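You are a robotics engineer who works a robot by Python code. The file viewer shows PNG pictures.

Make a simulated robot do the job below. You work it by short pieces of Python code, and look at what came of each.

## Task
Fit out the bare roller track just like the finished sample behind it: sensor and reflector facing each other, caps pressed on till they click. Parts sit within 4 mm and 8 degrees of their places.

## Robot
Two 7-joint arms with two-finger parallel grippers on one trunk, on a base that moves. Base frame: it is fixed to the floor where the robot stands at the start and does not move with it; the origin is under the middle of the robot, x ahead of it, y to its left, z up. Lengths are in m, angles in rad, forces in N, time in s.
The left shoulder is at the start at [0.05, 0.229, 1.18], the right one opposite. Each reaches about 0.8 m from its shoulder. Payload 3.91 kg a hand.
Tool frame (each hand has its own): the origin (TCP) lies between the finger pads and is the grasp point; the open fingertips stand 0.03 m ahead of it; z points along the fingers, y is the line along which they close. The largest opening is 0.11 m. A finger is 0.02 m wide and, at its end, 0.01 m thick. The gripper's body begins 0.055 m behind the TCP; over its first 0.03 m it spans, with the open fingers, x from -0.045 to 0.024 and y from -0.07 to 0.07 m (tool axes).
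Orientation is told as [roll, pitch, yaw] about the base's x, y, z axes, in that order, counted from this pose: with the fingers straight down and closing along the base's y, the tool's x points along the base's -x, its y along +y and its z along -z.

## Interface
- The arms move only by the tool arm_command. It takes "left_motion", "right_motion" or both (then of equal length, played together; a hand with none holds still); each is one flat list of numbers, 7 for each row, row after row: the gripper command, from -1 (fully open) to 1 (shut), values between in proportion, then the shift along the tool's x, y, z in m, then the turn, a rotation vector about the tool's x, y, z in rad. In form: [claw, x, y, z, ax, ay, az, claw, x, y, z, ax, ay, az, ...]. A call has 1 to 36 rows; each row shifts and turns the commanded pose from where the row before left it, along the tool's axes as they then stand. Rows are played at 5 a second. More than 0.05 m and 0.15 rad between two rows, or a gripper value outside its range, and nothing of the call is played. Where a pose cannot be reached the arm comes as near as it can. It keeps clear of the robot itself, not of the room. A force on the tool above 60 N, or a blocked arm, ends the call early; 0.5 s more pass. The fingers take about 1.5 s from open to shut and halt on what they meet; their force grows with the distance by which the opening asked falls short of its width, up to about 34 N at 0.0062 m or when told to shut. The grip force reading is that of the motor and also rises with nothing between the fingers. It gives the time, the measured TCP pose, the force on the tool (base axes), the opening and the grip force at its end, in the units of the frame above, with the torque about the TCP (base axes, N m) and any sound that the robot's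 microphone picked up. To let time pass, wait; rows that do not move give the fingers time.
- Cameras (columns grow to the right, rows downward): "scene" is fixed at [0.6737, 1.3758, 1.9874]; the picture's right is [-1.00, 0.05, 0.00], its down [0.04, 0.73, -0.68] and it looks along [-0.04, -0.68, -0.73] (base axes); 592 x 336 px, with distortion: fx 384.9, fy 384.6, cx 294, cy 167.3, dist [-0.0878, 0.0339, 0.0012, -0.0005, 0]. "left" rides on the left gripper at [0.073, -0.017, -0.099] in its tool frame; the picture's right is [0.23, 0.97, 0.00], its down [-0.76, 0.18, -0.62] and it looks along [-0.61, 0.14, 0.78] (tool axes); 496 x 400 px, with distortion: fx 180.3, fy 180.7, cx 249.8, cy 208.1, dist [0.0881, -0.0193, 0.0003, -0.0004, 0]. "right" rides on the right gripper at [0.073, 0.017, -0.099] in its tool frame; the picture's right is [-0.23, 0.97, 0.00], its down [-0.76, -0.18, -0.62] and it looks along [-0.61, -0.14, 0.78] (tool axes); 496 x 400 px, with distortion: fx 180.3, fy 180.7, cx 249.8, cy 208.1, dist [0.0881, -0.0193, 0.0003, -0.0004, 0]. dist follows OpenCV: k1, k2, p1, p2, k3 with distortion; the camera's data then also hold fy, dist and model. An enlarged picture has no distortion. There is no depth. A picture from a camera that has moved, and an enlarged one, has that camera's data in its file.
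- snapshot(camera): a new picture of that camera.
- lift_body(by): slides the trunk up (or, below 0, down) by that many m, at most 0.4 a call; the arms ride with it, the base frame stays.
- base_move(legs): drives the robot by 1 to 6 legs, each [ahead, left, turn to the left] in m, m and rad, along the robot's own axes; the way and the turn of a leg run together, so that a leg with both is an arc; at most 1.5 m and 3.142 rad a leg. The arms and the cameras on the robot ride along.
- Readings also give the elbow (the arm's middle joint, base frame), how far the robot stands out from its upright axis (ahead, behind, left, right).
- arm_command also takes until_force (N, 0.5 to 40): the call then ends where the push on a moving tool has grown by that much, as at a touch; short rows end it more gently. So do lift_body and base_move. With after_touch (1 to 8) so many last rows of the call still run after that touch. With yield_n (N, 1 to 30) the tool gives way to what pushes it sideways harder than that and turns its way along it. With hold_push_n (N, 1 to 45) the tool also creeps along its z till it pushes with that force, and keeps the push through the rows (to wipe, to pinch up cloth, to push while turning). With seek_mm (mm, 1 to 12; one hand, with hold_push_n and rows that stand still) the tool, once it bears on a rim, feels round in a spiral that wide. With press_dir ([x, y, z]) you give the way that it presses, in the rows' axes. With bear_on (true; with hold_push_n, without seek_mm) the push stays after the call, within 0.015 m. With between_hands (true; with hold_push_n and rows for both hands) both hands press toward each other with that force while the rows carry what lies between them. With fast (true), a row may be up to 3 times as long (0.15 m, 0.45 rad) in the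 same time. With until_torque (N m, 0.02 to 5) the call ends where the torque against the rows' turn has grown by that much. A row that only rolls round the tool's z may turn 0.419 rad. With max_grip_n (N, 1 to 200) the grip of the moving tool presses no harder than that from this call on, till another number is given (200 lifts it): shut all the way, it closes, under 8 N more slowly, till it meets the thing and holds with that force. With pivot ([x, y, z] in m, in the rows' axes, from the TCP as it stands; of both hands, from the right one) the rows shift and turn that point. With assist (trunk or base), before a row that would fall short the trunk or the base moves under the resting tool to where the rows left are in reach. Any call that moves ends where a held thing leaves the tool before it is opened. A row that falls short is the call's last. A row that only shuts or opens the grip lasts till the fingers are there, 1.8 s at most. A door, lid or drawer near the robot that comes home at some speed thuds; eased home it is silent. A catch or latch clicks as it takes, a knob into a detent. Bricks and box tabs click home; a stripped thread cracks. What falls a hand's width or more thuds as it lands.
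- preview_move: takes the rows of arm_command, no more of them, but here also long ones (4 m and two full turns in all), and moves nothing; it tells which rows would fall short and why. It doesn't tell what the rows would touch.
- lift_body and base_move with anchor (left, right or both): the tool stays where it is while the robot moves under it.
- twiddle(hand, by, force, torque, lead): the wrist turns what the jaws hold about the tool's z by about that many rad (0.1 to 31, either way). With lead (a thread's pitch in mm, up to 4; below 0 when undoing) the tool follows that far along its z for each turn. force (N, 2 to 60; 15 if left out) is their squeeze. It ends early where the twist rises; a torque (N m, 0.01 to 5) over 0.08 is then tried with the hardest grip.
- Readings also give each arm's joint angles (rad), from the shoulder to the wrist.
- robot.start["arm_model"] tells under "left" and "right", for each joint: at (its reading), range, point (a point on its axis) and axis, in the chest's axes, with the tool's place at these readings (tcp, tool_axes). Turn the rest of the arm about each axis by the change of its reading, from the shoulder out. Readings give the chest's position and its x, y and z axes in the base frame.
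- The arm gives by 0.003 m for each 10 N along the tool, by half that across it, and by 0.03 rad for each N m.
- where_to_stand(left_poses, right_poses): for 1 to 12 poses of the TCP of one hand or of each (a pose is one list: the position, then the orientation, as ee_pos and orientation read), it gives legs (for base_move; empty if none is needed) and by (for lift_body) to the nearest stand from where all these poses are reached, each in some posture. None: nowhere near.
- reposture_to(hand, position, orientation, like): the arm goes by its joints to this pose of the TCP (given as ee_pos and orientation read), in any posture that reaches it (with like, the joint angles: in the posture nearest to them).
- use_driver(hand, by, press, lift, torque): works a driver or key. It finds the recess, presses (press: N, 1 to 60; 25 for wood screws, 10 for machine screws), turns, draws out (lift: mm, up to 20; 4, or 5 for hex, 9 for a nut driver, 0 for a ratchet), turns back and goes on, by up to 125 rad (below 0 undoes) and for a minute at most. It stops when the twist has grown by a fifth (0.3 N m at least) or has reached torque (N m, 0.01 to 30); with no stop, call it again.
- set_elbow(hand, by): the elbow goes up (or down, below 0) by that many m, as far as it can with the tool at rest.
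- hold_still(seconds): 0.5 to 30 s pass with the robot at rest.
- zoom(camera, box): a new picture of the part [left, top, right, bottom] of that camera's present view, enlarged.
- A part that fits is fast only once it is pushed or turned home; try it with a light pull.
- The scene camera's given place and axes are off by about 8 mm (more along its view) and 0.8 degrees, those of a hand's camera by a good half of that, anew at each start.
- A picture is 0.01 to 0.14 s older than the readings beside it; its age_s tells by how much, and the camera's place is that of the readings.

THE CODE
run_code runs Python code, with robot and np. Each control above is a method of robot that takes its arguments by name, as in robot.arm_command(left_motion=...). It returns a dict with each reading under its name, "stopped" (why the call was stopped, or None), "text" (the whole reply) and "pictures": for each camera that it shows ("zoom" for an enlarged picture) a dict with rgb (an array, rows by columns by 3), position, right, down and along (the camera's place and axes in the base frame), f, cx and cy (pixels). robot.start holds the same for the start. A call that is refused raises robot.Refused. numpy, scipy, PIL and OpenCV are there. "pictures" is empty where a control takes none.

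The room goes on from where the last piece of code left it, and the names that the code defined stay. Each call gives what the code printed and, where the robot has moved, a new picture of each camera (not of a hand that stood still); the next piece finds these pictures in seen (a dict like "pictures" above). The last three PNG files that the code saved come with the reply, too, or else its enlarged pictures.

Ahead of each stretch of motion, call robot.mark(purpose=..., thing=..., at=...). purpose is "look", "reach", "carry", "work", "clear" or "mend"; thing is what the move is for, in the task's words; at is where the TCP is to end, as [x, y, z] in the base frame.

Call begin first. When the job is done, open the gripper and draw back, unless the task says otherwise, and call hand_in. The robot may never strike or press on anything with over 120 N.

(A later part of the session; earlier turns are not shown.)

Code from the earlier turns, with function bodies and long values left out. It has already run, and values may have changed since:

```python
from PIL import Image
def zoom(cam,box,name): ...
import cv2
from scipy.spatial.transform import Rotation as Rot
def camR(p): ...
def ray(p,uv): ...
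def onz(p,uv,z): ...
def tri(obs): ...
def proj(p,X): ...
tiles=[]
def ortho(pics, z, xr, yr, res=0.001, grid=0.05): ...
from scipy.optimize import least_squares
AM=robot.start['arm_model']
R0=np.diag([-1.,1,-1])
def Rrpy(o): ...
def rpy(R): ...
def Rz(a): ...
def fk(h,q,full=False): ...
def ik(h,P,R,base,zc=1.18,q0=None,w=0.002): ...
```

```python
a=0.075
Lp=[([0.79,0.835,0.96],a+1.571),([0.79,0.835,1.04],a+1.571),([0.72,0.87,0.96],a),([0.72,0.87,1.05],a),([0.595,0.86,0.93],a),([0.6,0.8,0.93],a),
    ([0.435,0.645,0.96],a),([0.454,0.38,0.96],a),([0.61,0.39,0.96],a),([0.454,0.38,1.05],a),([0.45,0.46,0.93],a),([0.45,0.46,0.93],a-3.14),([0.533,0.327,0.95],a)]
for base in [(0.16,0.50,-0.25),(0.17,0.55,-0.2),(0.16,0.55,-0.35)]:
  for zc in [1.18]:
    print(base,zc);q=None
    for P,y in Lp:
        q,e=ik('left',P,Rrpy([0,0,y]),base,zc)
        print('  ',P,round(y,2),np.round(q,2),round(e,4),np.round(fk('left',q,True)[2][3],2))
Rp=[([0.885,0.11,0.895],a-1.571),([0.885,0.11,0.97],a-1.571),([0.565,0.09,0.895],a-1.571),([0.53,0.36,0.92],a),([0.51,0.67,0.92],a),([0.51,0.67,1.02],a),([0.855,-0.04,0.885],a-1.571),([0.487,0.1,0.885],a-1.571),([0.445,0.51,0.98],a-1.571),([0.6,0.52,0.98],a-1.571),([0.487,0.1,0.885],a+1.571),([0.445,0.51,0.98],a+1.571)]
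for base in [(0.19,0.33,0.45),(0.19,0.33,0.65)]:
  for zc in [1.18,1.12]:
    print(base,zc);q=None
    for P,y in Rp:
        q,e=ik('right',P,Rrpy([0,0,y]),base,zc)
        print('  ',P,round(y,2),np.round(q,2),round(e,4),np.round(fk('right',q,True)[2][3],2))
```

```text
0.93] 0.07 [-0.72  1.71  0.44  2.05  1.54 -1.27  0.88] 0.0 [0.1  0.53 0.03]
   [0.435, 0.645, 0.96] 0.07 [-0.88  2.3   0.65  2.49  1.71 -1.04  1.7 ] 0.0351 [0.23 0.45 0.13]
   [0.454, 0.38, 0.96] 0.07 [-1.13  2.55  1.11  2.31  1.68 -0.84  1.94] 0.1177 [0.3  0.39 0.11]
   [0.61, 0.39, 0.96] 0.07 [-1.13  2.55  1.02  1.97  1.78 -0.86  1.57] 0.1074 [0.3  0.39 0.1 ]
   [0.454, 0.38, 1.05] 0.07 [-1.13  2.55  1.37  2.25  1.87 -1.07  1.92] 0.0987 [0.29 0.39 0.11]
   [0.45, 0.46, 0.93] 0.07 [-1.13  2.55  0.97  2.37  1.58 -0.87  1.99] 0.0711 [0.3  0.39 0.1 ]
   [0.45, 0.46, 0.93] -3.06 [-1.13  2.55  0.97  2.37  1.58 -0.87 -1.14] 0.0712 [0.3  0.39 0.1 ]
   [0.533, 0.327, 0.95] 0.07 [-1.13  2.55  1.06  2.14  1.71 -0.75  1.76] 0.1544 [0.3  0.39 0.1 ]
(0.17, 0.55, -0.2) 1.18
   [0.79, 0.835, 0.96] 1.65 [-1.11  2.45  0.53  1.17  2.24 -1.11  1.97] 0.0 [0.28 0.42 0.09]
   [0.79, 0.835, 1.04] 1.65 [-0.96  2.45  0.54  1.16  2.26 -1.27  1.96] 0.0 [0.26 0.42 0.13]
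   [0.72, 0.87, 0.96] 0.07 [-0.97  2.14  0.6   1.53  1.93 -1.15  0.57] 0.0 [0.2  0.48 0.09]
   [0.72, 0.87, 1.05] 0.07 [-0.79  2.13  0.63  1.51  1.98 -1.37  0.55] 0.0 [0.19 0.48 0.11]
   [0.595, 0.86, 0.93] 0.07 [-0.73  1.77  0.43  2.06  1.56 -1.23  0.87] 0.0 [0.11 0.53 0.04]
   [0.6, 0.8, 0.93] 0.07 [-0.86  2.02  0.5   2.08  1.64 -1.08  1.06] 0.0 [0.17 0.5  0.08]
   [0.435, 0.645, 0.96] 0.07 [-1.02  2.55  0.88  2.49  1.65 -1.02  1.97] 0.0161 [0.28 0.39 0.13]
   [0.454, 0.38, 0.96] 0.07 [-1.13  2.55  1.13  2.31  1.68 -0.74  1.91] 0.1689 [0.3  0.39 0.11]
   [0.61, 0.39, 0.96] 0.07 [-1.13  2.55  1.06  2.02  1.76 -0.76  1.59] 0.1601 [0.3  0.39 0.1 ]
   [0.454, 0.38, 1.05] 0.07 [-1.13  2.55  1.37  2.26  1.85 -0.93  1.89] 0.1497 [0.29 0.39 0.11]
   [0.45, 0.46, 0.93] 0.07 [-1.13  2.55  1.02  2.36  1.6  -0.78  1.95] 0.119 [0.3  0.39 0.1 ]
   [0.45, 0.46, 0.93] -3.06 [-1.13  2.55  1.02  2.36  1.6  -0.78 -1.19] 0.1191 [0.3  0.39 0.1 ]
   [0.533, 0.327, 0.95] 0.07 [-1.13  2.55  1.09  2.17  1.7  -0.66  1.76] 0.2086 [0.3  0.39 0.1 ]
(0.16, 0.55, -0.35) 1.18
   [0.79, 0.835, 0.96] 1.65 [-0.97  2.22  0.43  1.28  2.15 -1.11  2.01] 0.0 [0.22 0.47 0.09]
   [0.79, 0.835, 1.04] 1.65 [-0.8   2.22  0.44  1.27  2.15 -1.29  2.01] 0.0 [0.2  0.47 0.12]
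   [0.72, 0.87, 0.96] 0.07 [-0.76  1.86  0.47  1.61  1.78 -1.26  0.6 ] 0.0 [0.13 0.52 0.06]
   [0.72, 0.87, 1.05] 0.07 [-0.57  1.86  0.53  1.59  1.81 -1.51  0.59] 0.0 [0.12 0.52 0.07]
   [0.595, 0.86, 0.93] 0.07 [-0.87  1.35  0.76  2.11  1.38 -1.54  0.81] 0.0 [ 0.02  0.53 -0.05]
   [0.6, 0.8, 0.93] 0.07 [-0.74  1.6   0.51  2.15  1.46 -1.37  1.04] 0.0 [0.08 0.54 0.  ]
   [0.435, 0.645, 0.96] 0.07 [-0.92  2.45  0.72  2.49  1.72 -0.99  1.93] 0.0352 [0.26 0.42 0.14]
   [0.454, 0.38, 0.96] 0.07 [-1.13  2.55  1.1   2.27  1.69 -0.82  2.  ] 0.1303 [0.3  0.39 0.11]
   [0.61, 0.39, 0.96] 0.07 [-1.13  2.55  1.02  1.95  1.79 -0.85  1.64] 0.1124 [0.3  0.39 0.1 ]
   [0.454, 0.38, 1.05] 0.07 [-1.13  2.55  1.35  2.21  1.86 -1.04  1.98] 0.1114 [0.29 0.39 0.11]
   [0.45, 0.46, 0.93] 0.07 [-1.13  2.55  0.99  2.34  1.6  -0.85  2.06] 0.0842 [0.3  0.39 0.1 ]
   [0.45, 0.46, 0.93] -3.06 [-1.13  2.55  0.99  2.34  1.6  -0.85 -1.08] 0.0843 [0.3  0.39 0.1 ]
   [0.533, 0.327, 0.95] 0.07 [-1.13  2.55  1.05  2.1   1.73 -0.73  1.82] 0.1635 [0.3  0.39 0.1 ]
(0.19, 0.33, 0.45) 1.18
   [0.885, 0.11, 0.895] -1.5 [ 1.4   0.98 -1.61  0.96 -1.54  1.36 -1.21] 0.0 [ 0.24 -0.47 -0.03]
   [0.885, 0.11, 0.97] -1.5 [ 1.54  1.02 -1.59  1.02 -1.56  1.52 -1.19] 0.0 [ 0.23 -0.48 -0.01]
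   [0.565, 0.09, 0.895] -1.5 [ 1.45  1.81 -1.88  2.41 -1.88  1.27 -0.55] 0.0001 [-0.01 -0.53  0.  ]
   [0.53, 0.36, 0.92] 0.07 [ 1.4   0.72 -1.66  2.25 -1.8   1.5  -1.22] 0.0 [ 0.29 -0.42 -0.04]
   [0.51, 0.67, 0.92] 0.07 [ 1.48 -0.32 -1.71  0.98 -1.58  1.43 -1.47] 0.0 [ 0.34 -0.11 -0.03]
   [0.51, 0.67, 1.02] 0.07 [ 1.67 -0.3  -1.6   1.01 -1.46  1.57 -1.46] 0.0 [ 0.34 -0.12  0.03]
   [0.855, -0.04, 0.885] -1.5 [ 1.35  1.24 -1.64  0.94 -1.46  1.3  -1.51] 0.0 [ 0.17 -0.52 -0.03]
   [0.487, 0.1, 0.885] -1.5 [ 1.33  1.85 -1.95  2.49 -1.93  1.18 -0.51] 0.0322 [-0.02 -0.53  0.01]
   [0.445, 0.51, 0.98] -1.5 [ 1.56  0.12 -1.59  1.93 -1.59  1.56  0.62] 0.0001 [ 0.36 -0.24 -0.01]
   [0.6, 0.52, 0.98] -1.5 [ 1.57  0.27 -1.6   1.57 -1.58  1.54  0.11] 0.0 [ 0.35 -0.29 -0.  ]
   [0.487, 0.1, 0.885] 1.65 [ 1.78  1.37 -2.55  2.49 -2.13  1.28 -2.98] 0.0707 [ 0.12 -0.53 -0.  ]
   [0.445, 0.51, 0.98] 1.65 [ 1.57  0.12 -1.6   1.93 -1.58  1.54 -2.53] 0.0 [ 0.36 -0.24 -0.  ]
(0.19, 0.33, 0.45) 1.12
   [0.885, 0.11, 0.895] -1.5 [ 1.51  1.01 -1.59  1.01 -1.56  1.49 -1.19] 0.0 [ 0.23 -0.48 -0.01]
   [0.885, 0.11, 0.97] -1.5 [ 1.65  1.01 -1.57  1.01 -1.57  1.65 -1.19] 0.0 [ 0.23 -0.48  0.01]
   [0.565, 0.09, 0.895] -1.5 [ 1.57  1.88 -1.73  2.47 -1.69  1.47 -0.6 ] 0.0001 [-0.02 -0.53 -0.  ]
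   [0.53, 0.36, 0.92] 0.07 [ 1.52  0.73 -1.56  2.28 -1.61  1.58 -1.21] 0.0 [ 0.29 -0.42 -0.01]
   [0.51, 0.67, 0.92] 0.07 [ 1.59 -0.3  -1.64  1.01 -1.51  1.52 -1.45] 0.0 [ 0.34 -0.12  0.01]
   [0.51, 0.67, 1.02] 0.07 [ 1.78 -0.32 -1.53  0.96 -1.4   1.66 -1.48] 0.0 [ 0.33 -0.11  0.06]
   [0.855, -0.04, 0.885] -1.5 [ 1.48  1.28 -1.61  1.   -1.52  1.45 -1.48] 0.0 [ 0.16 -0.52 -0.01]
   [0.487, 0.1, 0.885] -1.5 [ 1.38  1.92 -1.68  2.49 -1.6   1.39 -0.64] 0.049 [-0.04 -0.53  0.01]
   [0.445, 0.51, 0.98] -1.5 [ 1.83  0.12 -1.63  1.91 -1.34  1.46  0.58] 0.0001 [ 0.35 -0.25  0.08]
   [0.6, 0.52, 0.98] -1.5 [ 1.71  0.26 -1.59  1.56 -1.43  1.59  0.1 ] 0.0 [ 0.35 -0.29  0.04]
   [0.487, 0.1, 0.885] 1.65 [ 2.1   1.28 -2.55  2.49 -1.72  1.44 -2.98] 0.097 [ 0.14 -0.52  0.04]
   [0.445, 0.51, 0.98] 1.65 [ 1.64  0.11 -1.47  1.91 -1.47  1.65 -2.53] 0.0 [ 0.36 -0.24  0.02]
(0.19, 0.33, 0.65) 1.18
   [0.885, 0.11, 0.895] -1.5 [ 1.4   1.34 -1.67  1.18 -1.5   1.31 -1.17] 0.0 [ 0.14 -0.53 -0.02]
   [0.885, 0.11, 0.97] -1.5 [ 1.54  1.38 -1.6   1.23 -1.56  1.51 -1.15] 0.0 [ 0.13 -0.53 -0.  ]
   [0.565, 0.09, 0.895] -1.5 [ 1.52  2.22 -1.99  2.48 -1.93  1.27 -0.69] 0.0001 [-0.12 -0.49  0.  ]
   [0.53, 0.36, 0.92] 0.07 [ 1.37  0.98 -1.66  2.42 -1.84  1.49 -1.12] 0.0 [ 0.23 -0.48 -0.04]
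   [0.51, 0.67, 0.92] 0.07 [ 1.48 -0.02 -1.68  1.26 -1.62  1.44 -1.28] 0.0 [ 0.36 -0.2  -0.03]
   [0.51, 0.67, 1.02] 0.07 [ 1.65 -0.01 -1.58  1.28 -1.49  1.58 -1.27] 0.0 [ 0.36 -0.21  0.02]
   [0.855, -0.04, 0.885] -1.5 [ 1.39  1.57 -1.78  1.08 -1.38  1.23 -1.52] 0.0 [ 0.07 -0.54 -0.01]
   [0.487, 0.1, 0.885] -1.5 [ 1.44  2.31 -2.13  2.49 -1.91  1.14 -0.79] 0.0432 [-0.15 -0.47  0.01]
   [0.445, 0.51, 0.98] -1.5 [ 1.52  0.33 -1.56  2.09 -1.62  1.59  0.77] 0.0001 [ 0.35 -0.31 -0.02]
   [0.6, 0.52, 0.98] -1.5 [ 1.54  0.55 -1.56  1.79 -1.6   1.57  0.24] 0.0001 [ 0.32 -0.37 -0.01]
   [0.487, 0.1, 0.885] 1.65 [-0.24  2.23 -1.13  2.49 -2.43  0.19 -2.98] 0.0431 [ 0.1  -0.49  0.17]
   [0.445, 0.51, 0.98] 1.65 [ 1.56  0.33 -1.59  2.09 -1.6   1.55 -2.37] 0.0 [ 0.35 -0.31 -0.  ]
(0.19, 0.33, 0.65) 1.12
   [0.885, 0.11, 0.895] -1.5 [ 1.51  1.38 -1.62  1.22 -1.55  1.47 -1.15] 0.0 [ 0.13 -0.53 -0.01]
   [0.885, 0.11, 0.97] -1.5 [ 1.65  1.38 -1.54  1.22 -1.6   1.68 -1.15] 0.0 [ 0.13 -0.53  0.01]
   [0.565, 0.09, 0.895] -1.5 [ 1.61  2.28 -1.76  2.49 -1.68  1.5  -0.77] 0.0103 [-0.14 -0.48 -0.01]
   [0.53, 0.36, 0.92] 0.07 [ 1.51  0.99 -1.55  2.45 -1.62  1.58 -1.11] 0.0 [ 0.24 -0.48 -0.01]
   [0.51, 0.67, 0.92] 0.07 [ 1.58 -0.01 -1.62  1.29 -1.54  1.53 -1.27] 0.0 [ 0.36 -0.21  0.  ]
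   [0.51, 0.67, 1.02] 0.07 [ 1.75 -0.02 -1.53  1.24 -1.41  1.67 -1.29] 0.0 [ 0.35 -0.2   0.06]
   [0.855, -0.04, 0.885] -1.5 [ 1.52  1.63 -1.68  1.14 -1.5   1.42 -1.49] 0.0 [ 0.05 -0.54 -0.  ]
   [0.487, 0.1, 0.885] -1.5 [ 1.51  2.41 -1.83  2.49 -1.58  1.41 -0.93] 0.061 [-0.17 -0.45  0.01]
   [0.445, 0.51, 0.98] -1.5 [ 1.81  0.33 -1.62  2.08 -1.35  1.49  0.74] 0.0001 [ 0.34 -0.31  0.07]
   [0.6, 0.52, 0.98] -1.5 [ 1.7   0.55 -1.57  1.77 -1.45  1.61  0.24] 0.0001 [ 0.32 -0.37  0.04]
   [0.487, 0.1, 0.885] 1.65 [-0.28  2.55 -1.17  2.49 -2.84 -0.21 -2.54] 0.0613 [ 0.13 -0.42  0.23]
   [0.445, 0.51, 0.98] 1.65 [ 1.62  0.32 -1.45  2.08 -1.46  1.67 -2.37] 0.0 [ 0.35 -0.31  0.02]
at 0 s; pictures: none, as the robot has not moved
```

```python
Lp=[([0.79,0.835,0.96],a+1.571),([0.79,0.835,1.04],a+1.571),([0.72,0.87,0.96],a),([0.595,0.86,0.93],a),([0.6,0.8,0.93],a),([0.6,0.8,0.93],a+3.14),
    ([0.435,0.645,0.96],a),([0.435,0.645,1.05],a),([0.454,0.38,0.96],a),([0.61,0.39,0.96],a),([0.45,0.46,0.93],a),([0.533,0.327,0.95],a)]
for base in [(0.16,0.50,-0.25),(0.16,0.55,-0.3)]:
  for zc,seed in [(1.18,[1.4,1.0,-1.6,1.6,1.55,-1.5,0.9]),(1.24,[1.4,1.0,-1.6,1.6,1.55,-1.5,0.9])]:
    print(base,zc,seed)
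    for P,y in Lp:
        q,e=ik('left',P,Rrpy([0,0,y]),base,zc,q0=np.array(seed))
        print('  ',P,round(y,2),np.round(q,2),round(e,4),np.round(fk('left',q,True)[2][3],2))
q0=np.array(AM['left']['at'])
q1,e=ik('left',[0.66,0.83,1.10],Rrpy([0,0,a]),(0.16,0.52,-0.27),1.18,q0=np.array([1.4,1.0,-1.6,1.6,1.55,-1.5,0.9]))
print(q1,e)
for s in np.linspace(0,1,9):
    P,R,pts=fk('left',q0+(q1-q0)*s,True);print(P,rpy(R),pts[3])
```

```text
(0.16, 0.5, -0.25) 1.18 [1.4, 1.0, -1.6, 1.6, 1.55, -1.5, 0.9]
   [0.79, 0.835, 0.96] 1.65 [ 1.49  1.03 -1.54  1.1   1.55 -1.52  1.97] 0.0 [ 0.23  0.48 -0.01]
   [0.79, 0.835, 1.04] 1.65 [ 1.64  1.02 -1.51  1.09  1.55 -1.69  1.97] 0.0 [0.23 0.48 0.01]
   [0.72, 0.87, 0.96] 0.07 [ 1.47  1.3  -1.54  1.45  1.55 -1.5   0.48] 0.0 [ 0.15  0.52 -0.01]
   [0.595, 0.86, 0.93] 0.07 [ 1.4   1.64 -1.61  1.98  1.5  -1.38  0.68] 0.0 [ 0.05  0.54 -0.  ]
   [0.6, 0.8, 0.93] 0.07 [ 1.4   1.5  -1.6   2.05  1.47 -1.4   0.87] 0.0 [ 0.09  0.54 -0.01]
   [0.6, 0.8, 0.93] 3.22 [ 1.41  1.5  -1.61  2.05  1.47 -1.4  -2.27] 0.0001 [ 0.09  0.54 -0.01]
   [0.435, 0.645, 0.96] 0.07 [ 1.54  1.09 -1.7   2.49  1.55 -1.52  1.73] 0.035 [ 0.21  0.49 -0.01]
   [0.435, 0.645, 1.05] 0.07 [ 1.84  1.1  -1.55  2.49  1.95 -1.66  1.74] 0.0306 [0.2  0.5  0.04]
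   [0.454, 0.38, 0.96] 0.07 [ 1.45  0.15 -1.57  1.93  1.46 -1.6   2.11] 0.0 [ 0.36  0.25 -0.04]
   [0.61, 0.39, 0.96] 0.07 [ 1.5   0.25 -1.57  1.51  1.5  -1.55  1.59] 0.0 [ 0.35  0.29 -0.02]
   [0.45, 0.46, 0.93] 0.07 [ 1.34  0.4  -1.58  2.19  1.34 -1.61  2.11] 0.0 [ 0.34  0.33 -0.07]
   [0.533, 0.327, 0.95] 0.07 [ 1.46  0.04 -1.58  1.53  1.47 -1.55  1.81] 0.0 [ 0.36  0.22 -0.03]
(0.16, 0.5, -0.25) 1.24 [1.4, 1.0, -1.6, 1.6, 1.55, -1.5, 0.9]
   [0.79, 0.835, 0.96] 1.65 [ 1.38  1.   -1.57  1.06  1.56 -1.39  1.96] 0.0 [ 0.23  0.48 -0.03]
   [0.79, 0.835, 1.04] 1.65 [ 1.53  1.03 -1.54  1.11  1.55 -1.56  1.98] 0.0 [ 0.23  0.48 -0.01]
   [0.72, 0.87, 0.96] 0.07 [ 1.37  1.27 -1.59  1.41  1.55 -1.35  0.47] 0.0 [ 0.16  0.52 -0.02]
   [0.595, 0.86, 0.93] 0.07 [ 1.3   1.58 -1.7   1.92  1.43 -1.19  0.7 ] 0.0 [ 0.07  0.54 -0.01]
   [0.6, 0.8, 0.93] 0.07 [ 1.3   1.45 -1.68  1.98  1.38 -1.23  0.89] 0.0 [ 0.1   0.53 -0.02]
   [0.6, 0.8, 0.93] 3.22 [ 1.33  1.45 -1.72  1.98  1.38 -1.23 -2.25] 0.0001 [ 0.1   0.53 -0.02]
   [0.435, 0.645, 0.96] 0.07 [ 1.3   1.1  -1.74  2.49  1.23 -1.44  1.75] 0.0223 [ 0.2   0.5  -0.05]
   [0.435, 0.645, 1.05] 0.07 [ 1.65  1.09 -1.66  2.49  1.7  -1.56  1.72] 0.0367 [0.21 0.49 0.01]
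   [0.454, 0.38, 0.96] 0.07 [ 1.29  0.15 -1.61  1.89  1.28 -1.58  2.07] 0.0 [ 0.35  0.26 -0.09]
   [0.61, 0.39, 0.96] 0.07 [ 1.38  0.23 -1.61  1.47  1.4  -1.47  1.58] 0.0 [ 0.35  0.28 -0.06]
   [0.45, 0.46, 0.93] 0.07 [ 1.17  0.4  -1.63  2.12  1.14 -1.58  2.05] 0.0 [ 0.32  0.33 -0.12]
   [0.533, 0.327, 0.95] 0.07 [ 1.34  0.03 -1.62  1.48  1.34 -1.49  1.79] 0.0 [ 0.35  0.22 -0.07]
(0.16, 0.55, -0.3) 1.18 [1.4, 1.0, -1.6, 1.6, 1.55, -1.5, 0.9]
   [0.79, 0.835, 0.96] 1.65 [ 1.49  1.06 -1.54  1.23  1.55 -1.52  2.12] 0.0 [ 0.22  0.49 -0.01]
   [0.79, 0.835, 1.04] 1.65 [ 1.64  1.05 -1.51  1.22  1.56 -1.7   2.11] 0.0 [0.22 0.49 0.01]
   [0.72, 0.87, 0.96] 0.07 [ 1.47  1.32 -1.54  1.57  1.55 -1.5   0.62] 0.0 [ 0.15  0.52 -0.01]
   [0.595, 0.86, 0.93] 0.07 [ 1.39  1.63 -1.61  2.09  1.47 -1.38  0.84] 0.0 [ 0.05  0.54 -0.  ]
   [0.6, 0.8, 0.93] 0.07 [ 1.4   1.47 -1.6   2.12  1.45 -1.41  1.04] 0.0 [ 0.1   0.54 -0.01]
   [0.6, 0.8, 0.93] 3.22 [ 1.42  1.47 -1.62  2.12  1.45 -1.41 -2.1 ] 0.0001 [ 0.1   0.54 -0.01]
   [0.435, 0.645, 0.96] 0.07 [ 1.51  0.91 -1.67  2.49  1.52 -1.54  1.96] 0.0268 [ 0.26  0.46 -0.01]
   [0.435, 0.645, 1.05] 0.07 [ 1.84  0.92 -1.55  2.49  1.93 -1.61  1.96] 0.0223 [0.25 0.46 0.05]
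   [0.454, 0.38, 0.96] 0.07 [ 1.46  0.05 -1.57  1.78  1.46 -1.59  2.1 ] 0.0 [ 0.36  0.22 -0.03]
   [0.61, 0.39, 0.96] 0.07 [ 1.5   0.15 -1.57  1.38  1.5  -1.55  1.61] 0.0 [ 0.36  0.26 -0.02]
   [0.45, 0.46, 0.93] 0.07 [ 1.35  0.29 -1.58  2.07  1.35 -1.61  2.15] 0.0 [ 0.35  0.3  -0.07]
   [0.533, 0.327, 0.95] 0.07 [ 1.47 -0.06 -1.58  1.36  1.47 -1.55  1.79] 0.0 [ 0.36  0.19 -0.03]
(0.16, 0.55, -0.3) 1.24 [1.4, 1.0, -1.6, 1.6, 1.55, -1.5, 0.9]
   [0.79, 0.835, 0.96] 1.65 [ 1.38  1.03 -1.57  1.18  1.54 -1.38  2.1 ] 0.0 [ 0.22  0.48 -0.03]
   [0.79, 0.835, 1.04] 1.65 [ 1.52  1.06 -1.53  1.23  1.55 -1.56  2.12] 0.0 [ 0.22  0.49 -0.01]
   [0.72, 0.87, 0.96] 0.07 [ 1.37  1.29 -1.6   1.53  1.52 -1.34  0.62] 0.0 [ 0.15  0.52 -0.02]
   [0.595, 0.86, 0.93] 0.07 [ 1.29  1.57 -1.71  2.02  1.38 -1.2   0.87] 0.0 [ 0.07  0.54 -0.01]
   [0.6, 0.8, 0.93] 0.07 [ 1.29  1.42 -1.68  2.06  1.34 -1.25  1.06] 0.0 [ 0.11  0.53 -0.02]
   [0.6, 0.8, 0.93] 3.22 [ 1.35  1.41 -1.74  2.06  1.35 -1.24 -2.08] 0.0001 [ 0.12  0.53 -0.02]
   [0.435, 0.645, 0.96] 0.07 [ 1.25  0.93 -1.69  2.49  1.2  -1.51  1.96] 0.0145 [ 0.24  0.47 -0.07]
   [0.435, 0.645, 1.05] 0.07 [ 1.63  0.91 -1.64  2.49  1.67 -1.56  1.96] 0.0284 [0.26 0.46 0.01]
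   [0.454, 0.38, 0.96] 0.07 [ 1.3   0.05 -1.61  1.74  1.3  -1.56  2.07] 0.0 [ 0.35  0.22 -0.08]
   [0.61, 0.39, 0.96] 0.07 [ 1.39  0.14 -1.61  1.34  1.41 -1.47  1.59] 0.0 [ 0.35  0.25 -0.06]
   [0.45, 0.46, 0.93] 0.07 [ 1.18  0.29 -1.62  2.    1.17 -1.58  2.09] 0.0 [ 0.33  0.3  -0.11]
   [0.533, 0.327, 0.95] 0.07 [ 1.35 -0.07 -1.62  1.31  1.37 -1.48  1.77] 0.0 [ 0.35  0.19 -0.07]
[ 1.7059  1.3666 -1.3751  1.7637  1.6642 -1.8868  0.7596] 1.0002082529681726e-05
[ 0.3414  0.2391 -0.0266] [-0.0002 -0.0008  0.0018] [0.1471 0.4686 0.1723]
[ 0.3477  0.3108 -0.0096] [ 0.0035 -0.0739  0.1945] [0.096  0.4902 0.1618]
[ 0.3417  0.3721 -0.0061] [-0.0382 -0.1054  0.3545] [0.0567 0.5085 0.1355]
[ 0.3336  0.4171 -0.0176] [-0.0965 -0.0962  0.4665] [0.0337 0.5228 0.0996]
[ 0.3318  0.4433 -0.0391] [-0.1474 -0.0613  0.5204] [0.029  0.5328 0.0615]
[ 0.3399  0.4521 -0.0627] [-0.174  -0.0213  0.5183] [0.0414 0.5382 0.0287]
[ 0.3566  0.4484 -0.0804] [-0.1639  0.0068  0.4738] [0.0667 0.5391 0.0077]
[ 0.3779  0.4392 -0.0871] [-0.1076  0.0143  0.4084] [0.099  0.5358 0.0026]
[ 0.3992  0.4321 -0.08  ] [-0.    -0.     0.345] [0.1307 0.5286 0.015 ]
at 0 s; pictures: none, as the robot has not moved
```

```python
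import time,pickle
V={}
def grab(cam,name,boxes=None):
    """store a full view and a mosaic of sharp tiles (robot stands still)"""
    r=robot.snapshot(camera=cam);full=r['pictures'][cam]
    ts=[]
    if boxes is None:
        boxes=[[x,y,x+124,y+100] for y in (0,85,170) for x in (0,93,186,279,372)]
    for b in boxes:
        ts.append(robot.zoom(camera=cam,box=b)['pictures']['zoom'])
    V[name]={'cam':cam,'full':full,'tiles':ts}
    return V[name]
t=time.time()
grab('left','L0');grab('right','R0')
V['S']={'cam':'scene','full':robot.start['pictures']['scene'],'tiles':tiles}
print(time.time()-t)
for p in V['L0']['tiles'][:6]: print(p['f'],p['cx'],p['cy'],p['position'],p['along'])
r=robot.snapshot(camera='left');print(r.keys(),r['text'])
```

```text
24.77556276321411
770.0 979.6 814.1 [0.2689 0.2216 1.2517] [ 0.6072  0.1436 -0.7815]
768.6 625.3 823.6 [0.2689 0.2216 1.2517] [ 0.6072  0.1436 -0.7815]
746.5 254.8 801.3 [0.2689 0.2216 1.2517] [ 0.6072  0.1436 -0.7815]
767.1 -116.0 823.0 [0.2689 0.2216 1.2517] [ 0.6072  0.1436 -0.7815]
769.3 -471.4 814.4 [0.2689 0.2216 1.2517] [ 0.6072  0.1436 -0.7815]
750.9 970.4 482.2 [0.2689 0.2216 1.2517] [ 0.6072  0.1436 -0.7815]
dict_keys(['stopped', 'text', 'taken', 'pictures']) taken
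at 0 s; pictures: 072_zoom.png, 073_zoom.png, 074_zoom.png
```

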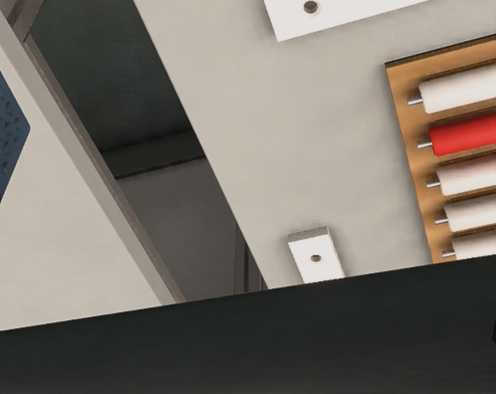

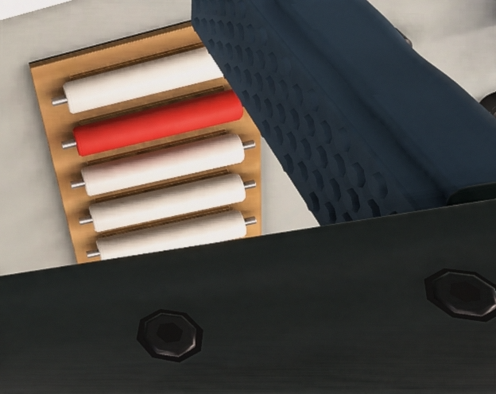

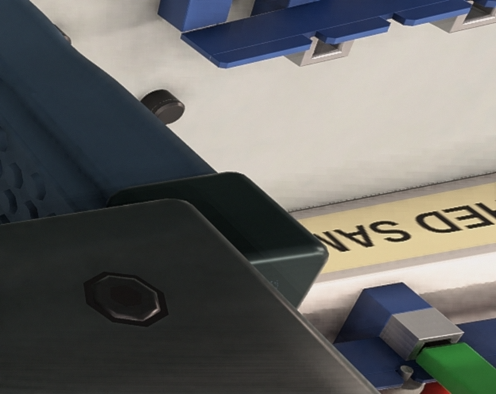

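```python
S={}   # last readings
def upd(r):
    global S
    S.update({k:v for k,v in r.items() if k not in('pictures',)})
    return r
upd(robot.start)
def pose(h): return np.array(S[h+'_ee_pos']),Rrpy(S[h+'_orientation'])
def show(r,hs=('left','right')):
    print('t',r.get('time_s'),'stopped',r.get('stopped'),'base',r.get('robot x, y, heading'),'chest',r.get('chest position'))
    for h in hs:
        if h+'_ee_pos' in r: print(' ',h,r[h+'_ee_pos'],r[h+'_orientation'],'F',r[h+'_contact_force'],'T',r[h+'_wrist_torque'],'w',r[h+'_grip_width'],'gf',r[h+'_finger_force'],'q',r[h+'_joint angles'])
robot.mark(purpose='reach',thing='rollers',at=[0.57,0.09,0.97])
r=upd(robot.lift_body(by=0.05));show(r)
q1,e=ik('left',[0.37,0.42,1.13],Rrpy([0,0,0.575]),(0,0,0),1.23,q0=np.array([1.4,1.2,-1.6,1.8,1.55,-1.5,0.9]));print(q1,e)
robot.mark(purpose='clear',thing='left arm, out of the way of the rollers and ready for the posts',at=[0.37,0.42,1.13])
r=upd(robot.reposture_to(hand='left',position=[0.37,0.42,1.13],orientation=[0,0,0.575],like=[float(x) for x in q1]));print(r['text'])
```

```text
t 1.2 stopped None base [-0.001, -0.001, -0.001] chest [-0.0008, -0.001, 1.2302]
  left [0.342, 0.2388, 1.2025] [0.001, 0.0, 0.002] F [-0.2, 0.6, -0.6] T [0.0, 0.0, 0.0] w 0.1099 gf 0.0 q [-0.445, 2.213, 0.834, 2.115, 2.203, -1.501, 0.923]
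  right [0.3518, -0.028, 1.2378] [0.0, 0.001, -0.002] F [-0.6, -0.9, -0.4] T [0.01, 0.01, 0.0] w 0.1101 gf 0.0 q [1.899, 0.335, -1.283, 1.791, -1.164, 1.869, -1.576]
[ 1.6658  1.4568 -1.378   1.917   1.6812 -1.8365  1.051 ] 9.911756199458287e-06
time_s: 5.5
left_ee_pos: [0.3694, 0.4212, 1.1312]
left_orientation: [0.0, -0.002, 0.582]
left_contact_force: [-0.5, 0.3, -0.4]
left_wrist_torque: [0.01, -0.02, 0.0]
left_grip_width: 0.1099
left_finger_force: 0.0
left_joint angles: [1.552, 1.454, -1.255, 1.918, 1.67, -1.85, 1.058]
left_elbow: [0.1063, 0.5363, 1.2387]
right_ee_pos: [0.3506, -0.0294, 1.2385]
right_orientation: [0.0, 0.001, -0.002]
right_contact_force: [0.7, -0.1, -0.7]
right_wrist_torque: [-0.02, -0.03, 0.03]
right_grip_width: 0.1101
right_finger_force: 0.0
right_joint angles: [1.901, 0.335, -1.285, 1.791, -1.162, 1.868, -1.578]
right_elbow: [0.3287, -0.3125, 1.3351]
trunk travel left (down, up): [-0.45, 0.053]
robot x, y, heading: [-0.001, -0.001, -0.001]
stands out: [0.421, 0.295, 0.595, 0.373]
chest position: [0.0008, 0.0006, 1.2309]
chest axes: [[1.0, 0.0, -0.0001], [0.0, 1.0, 0.0], [0.0001, 0.0, 1.0]]
at 6 s; pictures: scene, right, left
```

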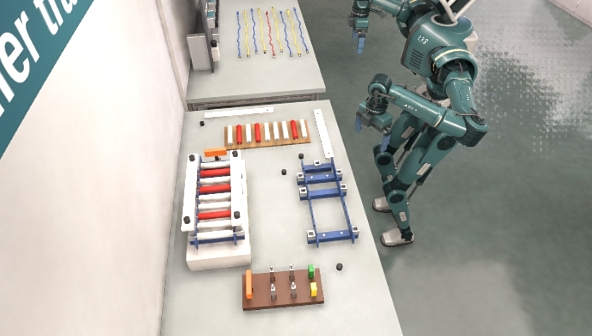

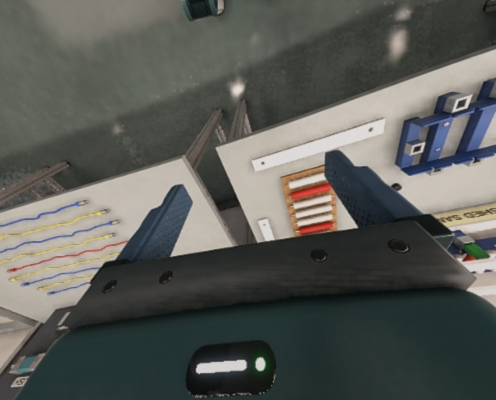

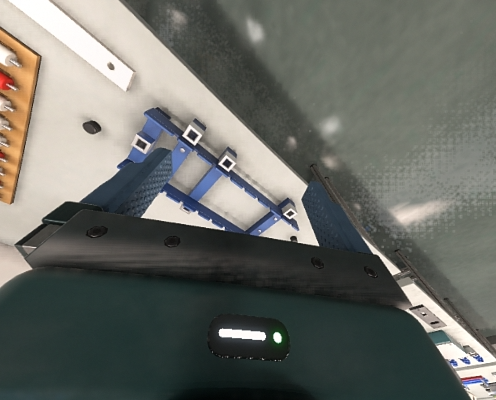

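```python
grab('left','L1');V['L1']['pose']=pose('left')
grab('right','R1',[[248,85,372,185],[372,60,496,160],[372,140,496,240],[248,150,372,250],[400,200,496,280]]);V['R1']['pose']=pose('right')
V['L0']['pose']=(np.array(robot.start['left_ee_pos']),Rrpy(robot.start['left_orientation']))
V['R0']['pose']=(np.array(robot.start['right_ee_pos']),Rrpy(robot.start['right_orientation']))
def leg_to(x,y,h):
    x0,y0,h0=S['robot x, y, heading'];d=Rz(h0)[:2,:2].T@np.array([x-x0,y-y0]);t=h-h0
    if abs(t)<1e-4: return [float(d[0]),float(d[1]),0.0]
    Vm=np.array([[np.sin(t)/t,-(1-np.cos(t))/t],[(1-np.cos(t))/t,np.sin(t)/t]])
    u=np.linalg.solve(Vm,d);return [float(u[0]),float(u[1]),float(t)]
leg=leg_to(0.149,0.326,0.6);print(leg)
robot.mark(purpose='reach',thing='rollers',at=[0.455,0.50,1.238])
r=upd(robot.base_move(legs=[leg]));print(r['text'])
```

```text
[0.24344892684642466, 0.27226609016283465, 0.601]
time_s: 8.7
left_ee_pos: [0.2215, 0.8862, 1.1309]
left_orientation: [0.0, -0.001, 1.171]
left_contact_force: [-0.1, -0.3, -1.1]
left_wrist_torque: [0.02, 0.02, -0.01]
left_grip_width: 0.1099
left_finger_force: 0.0
left_joint angles: [1.55, 1.454, -1.253, 1.918, 1.67, -1.848, 1.058]
left_elbow: [-0.0627, 0.8322, 1.2386]
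right_ee_pos: [0.4572, 0.5031, 1.2384]
right_orientation: [0.002, 0.001, 0.591]
right_contact_force: [0.0, 0.4, 0.5]
right_wrist_torque: [0.05, 0.02, -0.02]
right_grip_width: 0.1101
right_finger_force: 0.1
right_joint angles: [1.901, 0.335, -1.285, 1.791, -1.162, 1.868, -1.578]
right_elbow: [0.5983, 0.2542, 1.3345]
trunk travel left (down, up): [-0.451, 0.052]
robot x, y, heading: [0.1492, 0.329, 0.593]
stands out: [0.42, 0.295, 0.595, 0.373]
chest position: [0.1493, 0.3306, 1.2312]
chest axes: [[0.8302, 0.5574, 0.0003], [-0.5574, 0.8302, 0.0003], [-0.0001, -0.0004, 1.0]]
at 9 s; pictures: scene, right, left, 098_zoom.png, 099_zoom.png, 100_zoom.png
```

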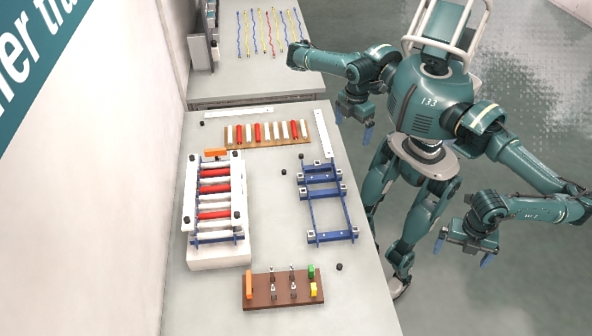

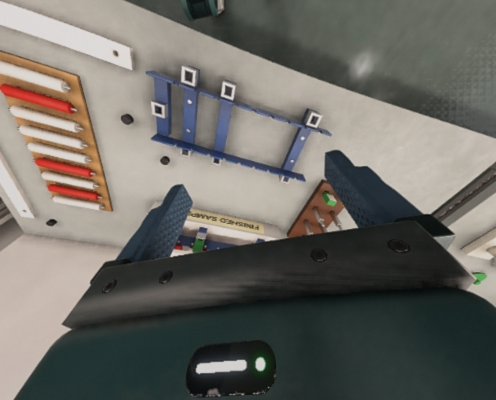

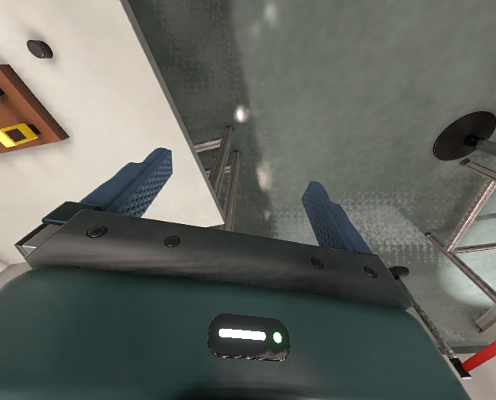

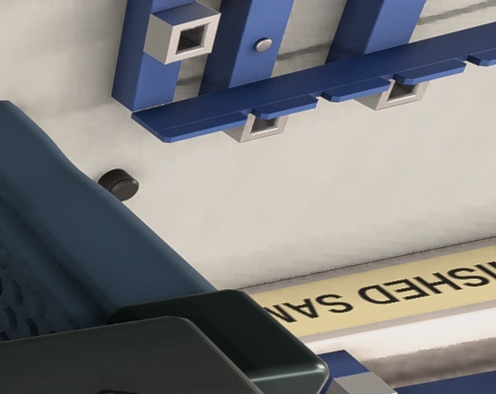

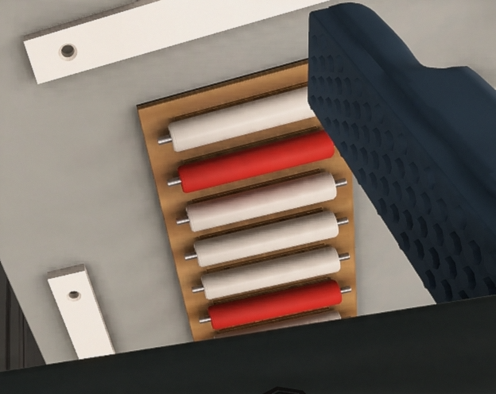

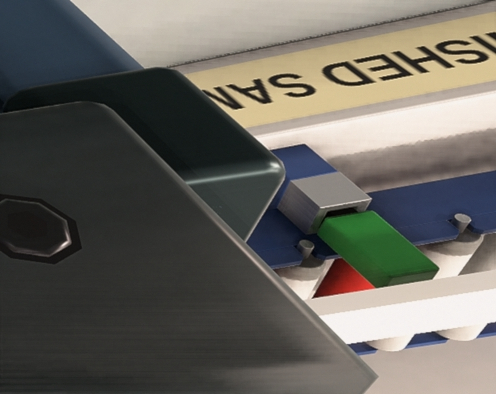

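```python
grab('right','R2');V['R2']['pose']=pose('right')
grab('left','L2',[[0,20,100,100],[0,90,100,170]]);V['L2']['pose']=pose('left')
zoom('right',[140,55,245,140],'r2_a');zoom('right',[240,95,345,190],'r2_b');zoom('right',[170,190,275,262],'r2_c')
```

```text
r2_a (394, 496, 3) {'position': array([0.3864, 0.4762, 1.3372]), 'right': array([-0.3532,  0.9356,  0.0005]), 'down': array([0.7322, 0.2761, 0.6226]), 'along': array([ 0.5823,  0.2203, -0.7825]), 'f': 883.5, 'cx': 518.1, 'cy': 714.2, 'age_s': 0.036}
r2_b (394, 496, 3) {'position': array([0.3864, 0.4762, 1.3372]), 'right': array([-0.3532,  0.9356,  0.0005]), 'down': array([0.7322, 0.2761, 0.6226]), 'along': array([ 0.5823,  0.2203, -0.7825]), 'f': 773.3, 'cx': 69.2, 'cy': 469.8, 'age_s': 0.036}
r2_c (394, 496, 3) {'position': array([0.3864, 0.4762, 1.3372]), 'right': array([-0.3532,  0.9356,  0.0005]), 'down': array([0.7322, 0.2761, 0.6226]), 'along': array([ 0.5823,  0.2203, -0.7825]), 'f': 863.5, 'cx': 375.6, 'cy': 112.5, 'age_s': 0.036}
at 9 s; pictures: r2_a.png, r2_b.png, r2_c.png
```

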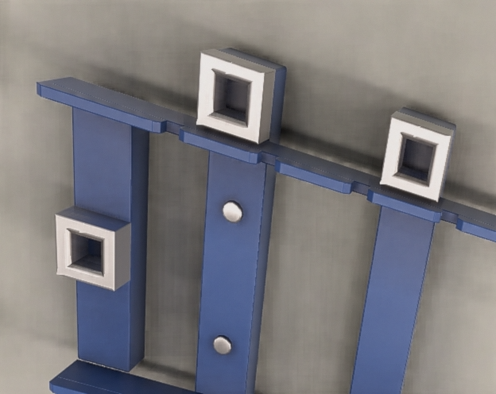

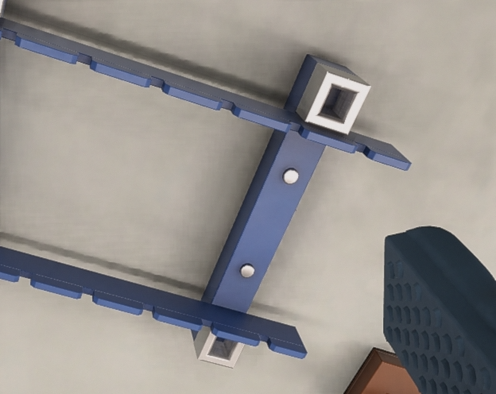

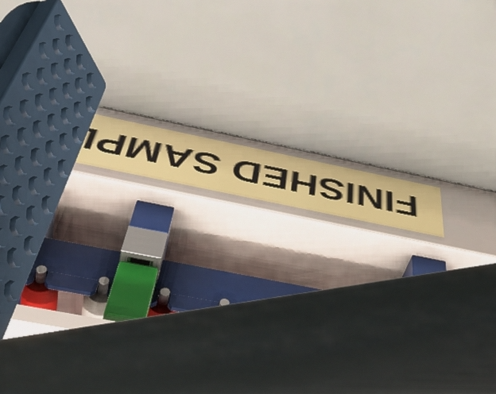

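```python
zoom('left',[0,90,84,160],'l2_a');zoom('right',[280,170,364,240],'r2_d');zoom('right',[0,40,150,235],'r2_e')
```

```text
l2_a (394, 496, 3) {'position': array([0.2108, 0.811 , 1.228 ]), 'right': array([-0.9855,  0.1696, -0.0005]), 'down': array([0.1322, 0.7701, 0.6241]), 'along': array([ 0.1061,  0.6149, -0.7813]), 'f': 1080.5, 'cx': 1393.9, 'cy': 657.5, 'age_s': 0.042}
r2_d (394, 496, 3) {'position': array([0.3864, 0.4762, 1.3372]), 'right': array([-0.3532,  0.9356,  0.0005]), 'down': array([0.7322, 0.2761, 0.6226]), 'along': array([ 0.5823,  0.2203, -0.7825]), 'f': 1023.5, 'cx': -152.1, 'cy': 214.3, 'age_s': 0.036}
r2_e (394, 496, 3) {'position': array([0.3864, 0.4762, 1.3372]), 'right': array([-0.3532,  0.9356,  0.0005]), 'down': array([0.7322, 0.2761, 0.6226]), 'along': array([ 0.5823,  0.2203, -0.7825]), 'f': 388.6, 'cx': 524.7, 'cy': 337.8, 'age_s': 0.036}
at 9 s; pictures: l2_a.png, r2_d.png, r2_e.png
```

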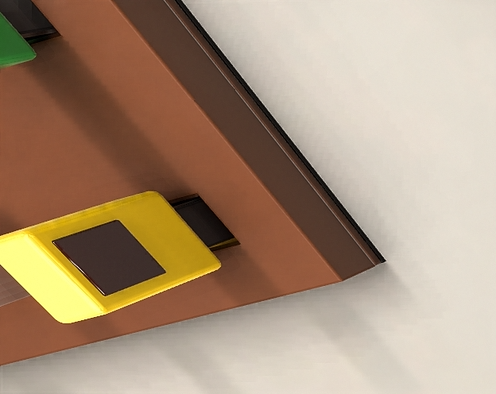

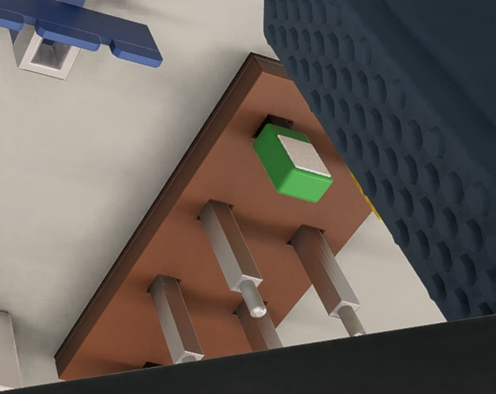

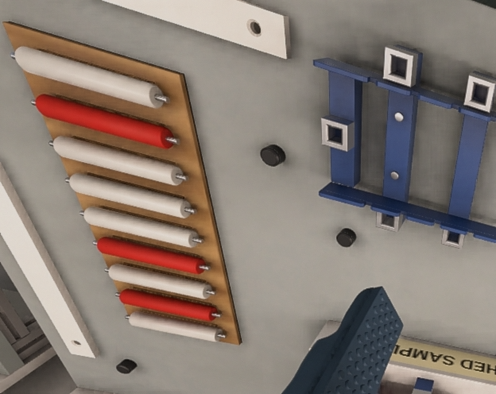

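```python
from scipy.interpolate import CubicSpline,PchipInterpolator
from scipy.spatial.transform import Slerp
def claw(w): return float(np.clip(1-w/0.055,-1,1))
CMD={h:pose(h) for h in('left','right')};GR={'left':-1.0,'right':-1.0}
def path(P0,R0_,wps,vmax=0.042,wmax=0.13,nmin=3,n=None):
    """wps: list of (P,R or None). smooth path, eased at both ends; returns list of poses"""
    Ps=[np.array(P0,float)]+[np.array(w[0],float) for w in wps];Rs=[R0_]
    for w in wps: Rs.append(Rs[-1] if w[1] is None else w[1])
    seg=[max(np.linalg.norm(Ps[i+1]-Ps[i])/vmax,np.linalg.norm(Rot.from_matrix(Rs[i+1]@Rs[i].T).as_rotvec())/wmax,1e-3) for i in range(len(wps))]
    u=np.r_[0,np.cumsum(seg)]
    cp=PchipInterpolator(u,np.array(Ps));sl=Slerp(u,Rot.from_matrix(np.array(Rs)))
    N=n or max(nmin,int(np.ceil(u[-1]))+2)
    while True:
        k=min(3.0,N/2);t=np.arange(N)+0.5
        v=np.minimum(1,np.minimum(t,N-t)/k);s=np.cumsum(v)/v.sum()*u[-1];s[-1]=u[-1]
        out=[(cp(x),sl(min(x,u[-1])).as_matrix()) for x in s]
        prev=(Ps[0],Rs[0]);ok=True
        for p,r_ in out:
            if np.linalg.norm(p-prev[0])>min(0.049,vmax*1.15) or np.linalg.norm(Rot.from_matrix(prev[1].T@r_).as_rotvec())>0.147: ok=False
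            prev=(p,r_)
        if ok: return out
        N+=1
def torows(P,R,poses,g):
    rows=[];g=np.broadcast_to(g,(len(poses),))
    for (p,r_),c in zip(poses,g):
        rows+= [float(c)]+[float(x) for x in R.T@(p-P)]+[float(x) for x in Rot.from_matrix(R.T@r_).as_rotvec()]
        P,R=p,r_
    return rows
def plan(h,wps,w=None,gfrom=0.0,gto=0.7,start=None,**k):
    P,R=start or pose(h)
    ps=path(P,R,wps,**k);N=len(ps)
    g1=GR[h] if w is None else claw(w)
    g=GR[h]+(g1-GR[h])*np.clip(((np.arange(N)+1)/N-gfrom)/(gto-gfrom),0,1)
    return ps,torows(P,R,ps,g),g1
def go(h,wps,w=None,pv=False,opts={},quiet=False,**k):
    ps,rows,g1=plan(h,wps,w,**k)
    if pv:
        print(len(ps),'rows:',robot.preview_move(**{h+'_motion':rows})['text']);return
    r=upd(robot.arm_command(**{h+'_motion':rows},**opts));GR[h]=g1;CMD[h]=ps[-1]
    P,R=pose(h)
    if not quiet:
        show(r,(h,));print('   rows',len(ps),'err mm',np.round((P-ps[-1][0])*1000,1),'rot mrad',np.round(Rot.from_matrix(R@ps[-1][1].T).as_rotvec()*1000,1))
    return r
def Y(y,p=0,r=0): return Rrpy([r,p,y])
wp=[([0.585,0.32,1.13],Y(-0.35)),([0.60,0.17,1.03],Y(-1.1)),([0.578,0.09,0.965],Y(a-np.pi/2))]
go('right',wp,w=0.032,pv=True)
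```

```text
19 rows: every row is in reach
at 9 s; pictures: scene
```

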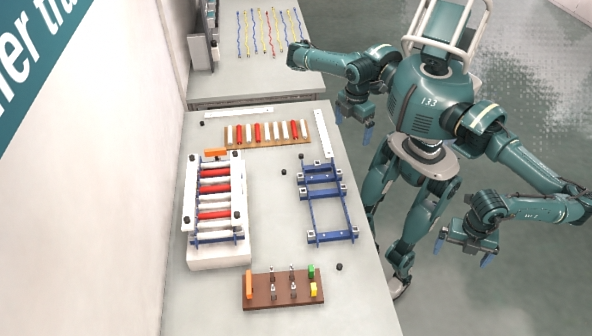

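```python
CAL={c:np.zeros(6) for c in('left','right','scene')}   # rotvec, shift in camera axes
DV={}
def fix(p,cam,dv=None,cal=None):
    c=(CAL[cam] if cal is None else cal)
    R=camR(p);q=dict(p);P=np.array(p['position'])+R@c[3:];R=R@Rot.from_rotvec(c[:3]).as_matrix()
    if dv is not None: P=P+dv[3:];R=Rot.from_rotvec(dv[:3]).as_matrix()@R
    q['position']=P;q['right'],q['down'],q['along']=R.T;return q
def pics(name,full=True):
    v=V[name];return [fix(p,v['cam'],DV.get(name)) for p in v['tiles']]
def vfull(name): v=V[name];return fix(v['full'],v['cam'],DV.get(name))
def sample(name,P):
    """colours at 3D points P (...,3)"""
    sh=P.shape[:-1];Q=P.reshape(-1,3);f=vfull(name)
    def rm(p):
        uv=proj(p,Q).reshape(sh+(2,)).astype(np.float32);h,w=p['rgb'].shape[:2]
        m=np.minimum(np.minimum(uv[...,0],w-1-uv[...,0]),np.minimum(uv[...,1],h-1-uv[...,1]))
        m[(((Q-p['position'])@camR(p))[:,2]<0.01).reshape(sh)]=-1
        return uv,m
    uv,m=rm(f);out=cv2.remap(np.ascontiguousarray(f['rgb']),uv[...,0],uv[...,1],cv2.INTER_CUBIC);out[m<0]=0
    best=np.zeros(sh)
    for p in pics(name):
        uv,m=rm(p);sc=np.where(m>1,p['f']+np.minimum(m,200)*1.0,0);k=sc>best
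        if k.any():
            im=cv2.remap(np.ascontiguousarray(p['rgb']),uv[...,0],uv[...,1],cv2.INTER_CUBIC);out[k]=im[k];best[k]=sc[k]
    return out
def patch(name,C,hx,hy=None,res=0.0002,yaw=0.0):
    """top view about C; up=+x', left=+y' (axes turned by yaw). returns image and pixel->world"""
    hy=hy or hx;nr=int(round(2*hx/res))+1;nc=int(round(2*hy/res))+1
    ex=np.array([np.cos(yaw),np.sin(yaw),0]);ey=np.array([-np.sin(yaw),np.cos(yaw),0]);C=np.array(C,float)
    w=lambda c,r:C+np.multiply.outer(hx-np.asarray(r)*res,ex)+np.multiply.outer(hy-np.asarray(c)*res,ey)
    cc,rr=np.meshgrid(np.arange(nc),np.arange(nr))
    return sample(name,w(cc,rr)),w
def montage(ims,labels=None,ncol=6):
    h=max(i.shape[0] for i in ims);w=max(i.shape[1] for i in ims);nr=(len(ims)+ncol-1)//ncol
    out=np.zeros((nr*(h+2),min(ncol,len(ims))*(w+2),3),np.uint8)
    for k,i in enumerate(ims):
        r,c=divmod(k,ncol);out[r*(h+2):r*(h+2)+i.shape[0],c*(w+2):c*(w+2)+i.shape[1]]=i
        if labels: cv2.putText(out,labels[k],(c*(w+2)+2,r*(h+2)+11),0,0.4,(255,0,255),1)
    return out
def save(im,n): Image.fromarray(im).save(n+'.png')
ims=[];names=['R0','R1','R2','L0','L1','S']
for n in names:
    im,w=patch(n,[0.525,0.50,0.893],0.12,0.22,res=0.0007,yaw=a);ims.append(im)
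save(montage(ims,names,2),'m')
```

```text
at 9 s; pictures: m.png
```

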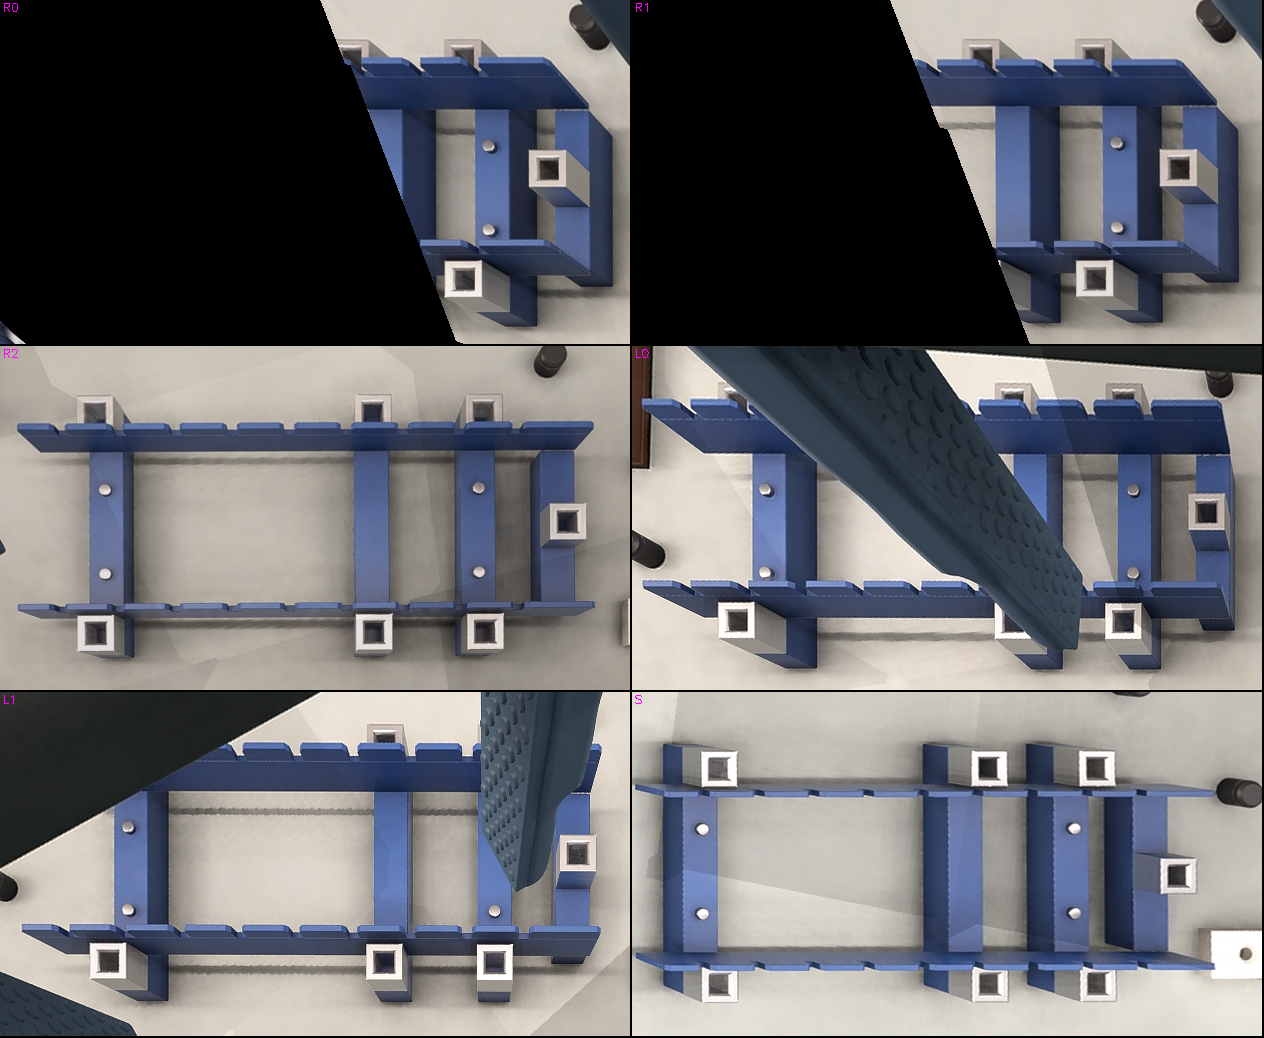

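```python
from scipy import ndimage as ndi
OBS={}  # (view,feature)-> normalized ray in camera axes
def addobs(view,feat,P):
    f=vfull(view);c=camR(f).T@(np.array(P)-f['position']);OBS[(view,feat)]=c/np.linalg.norm(c)
def obsray(view,feat):
    f=vfull(view);return f['position'],camR(f)@OBS[(view,feat)]
def obs_on(view,feat,z):
    o,d=obsray(view,feat);return o+d*(z-o[2])/d[2]
init={'R0':{'E':(547,168),'N1':(463,279),'b1':(488,146),'b2':(488,230)},
'R1':{'E':(1178,167),'N1':(1094,278),'b1':(1116,143),'b2':(1116,227)},
'R2':{'E':(567,521),'N1':(485,631),'N2':(373,632),'N3':(95,633),'b1':(478,488),'b2':(478,572),'b3':(105,490),'b4':(105,574)},
'L0':{'E':(1206,511),'N1':(1123,621),'N3':(736,620),'b1':(1133,490),'b2':(1133,573),'b3':(766,489),'b4':(765,572)},
'L1':{'E':(577,853),'N1':(494,962),'N2':(384,961),'N3':(107,960),'b2':(494,911),'b3':(128,827),'b4':(128,910)},
'S':{'E':(1178,875),'N1':(1098,984),'N2':(990,984),'N3':(720,984),'F1':(1096,768),'F2':(989,768),'F3':(719,768),'b1':(1074,828),'b2':(1074,913),'b3':(702,829),'b4':(702,913)}}
H,W=ims[0].shape[:2]
for k,n in enumerate(names):
    r_,c_=divmod(k,2)
    for f,(c,rr) in init[n].items(): addobs(n,f,w(c-c_*(W+2),rr-r_*(H+2)))
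ims2=[];lab=[]
for (n,f) in OBS:
    if f[0]!='b':
        im,_=patch(n,obs_on(n,f,0.893),0.018,res=0.0002,yaw=a);ims2.append(im);lab.append(n+f)
save(montage(ims2,lab,7),'m')
```

```text
at 9 s; pictures: m.png
```

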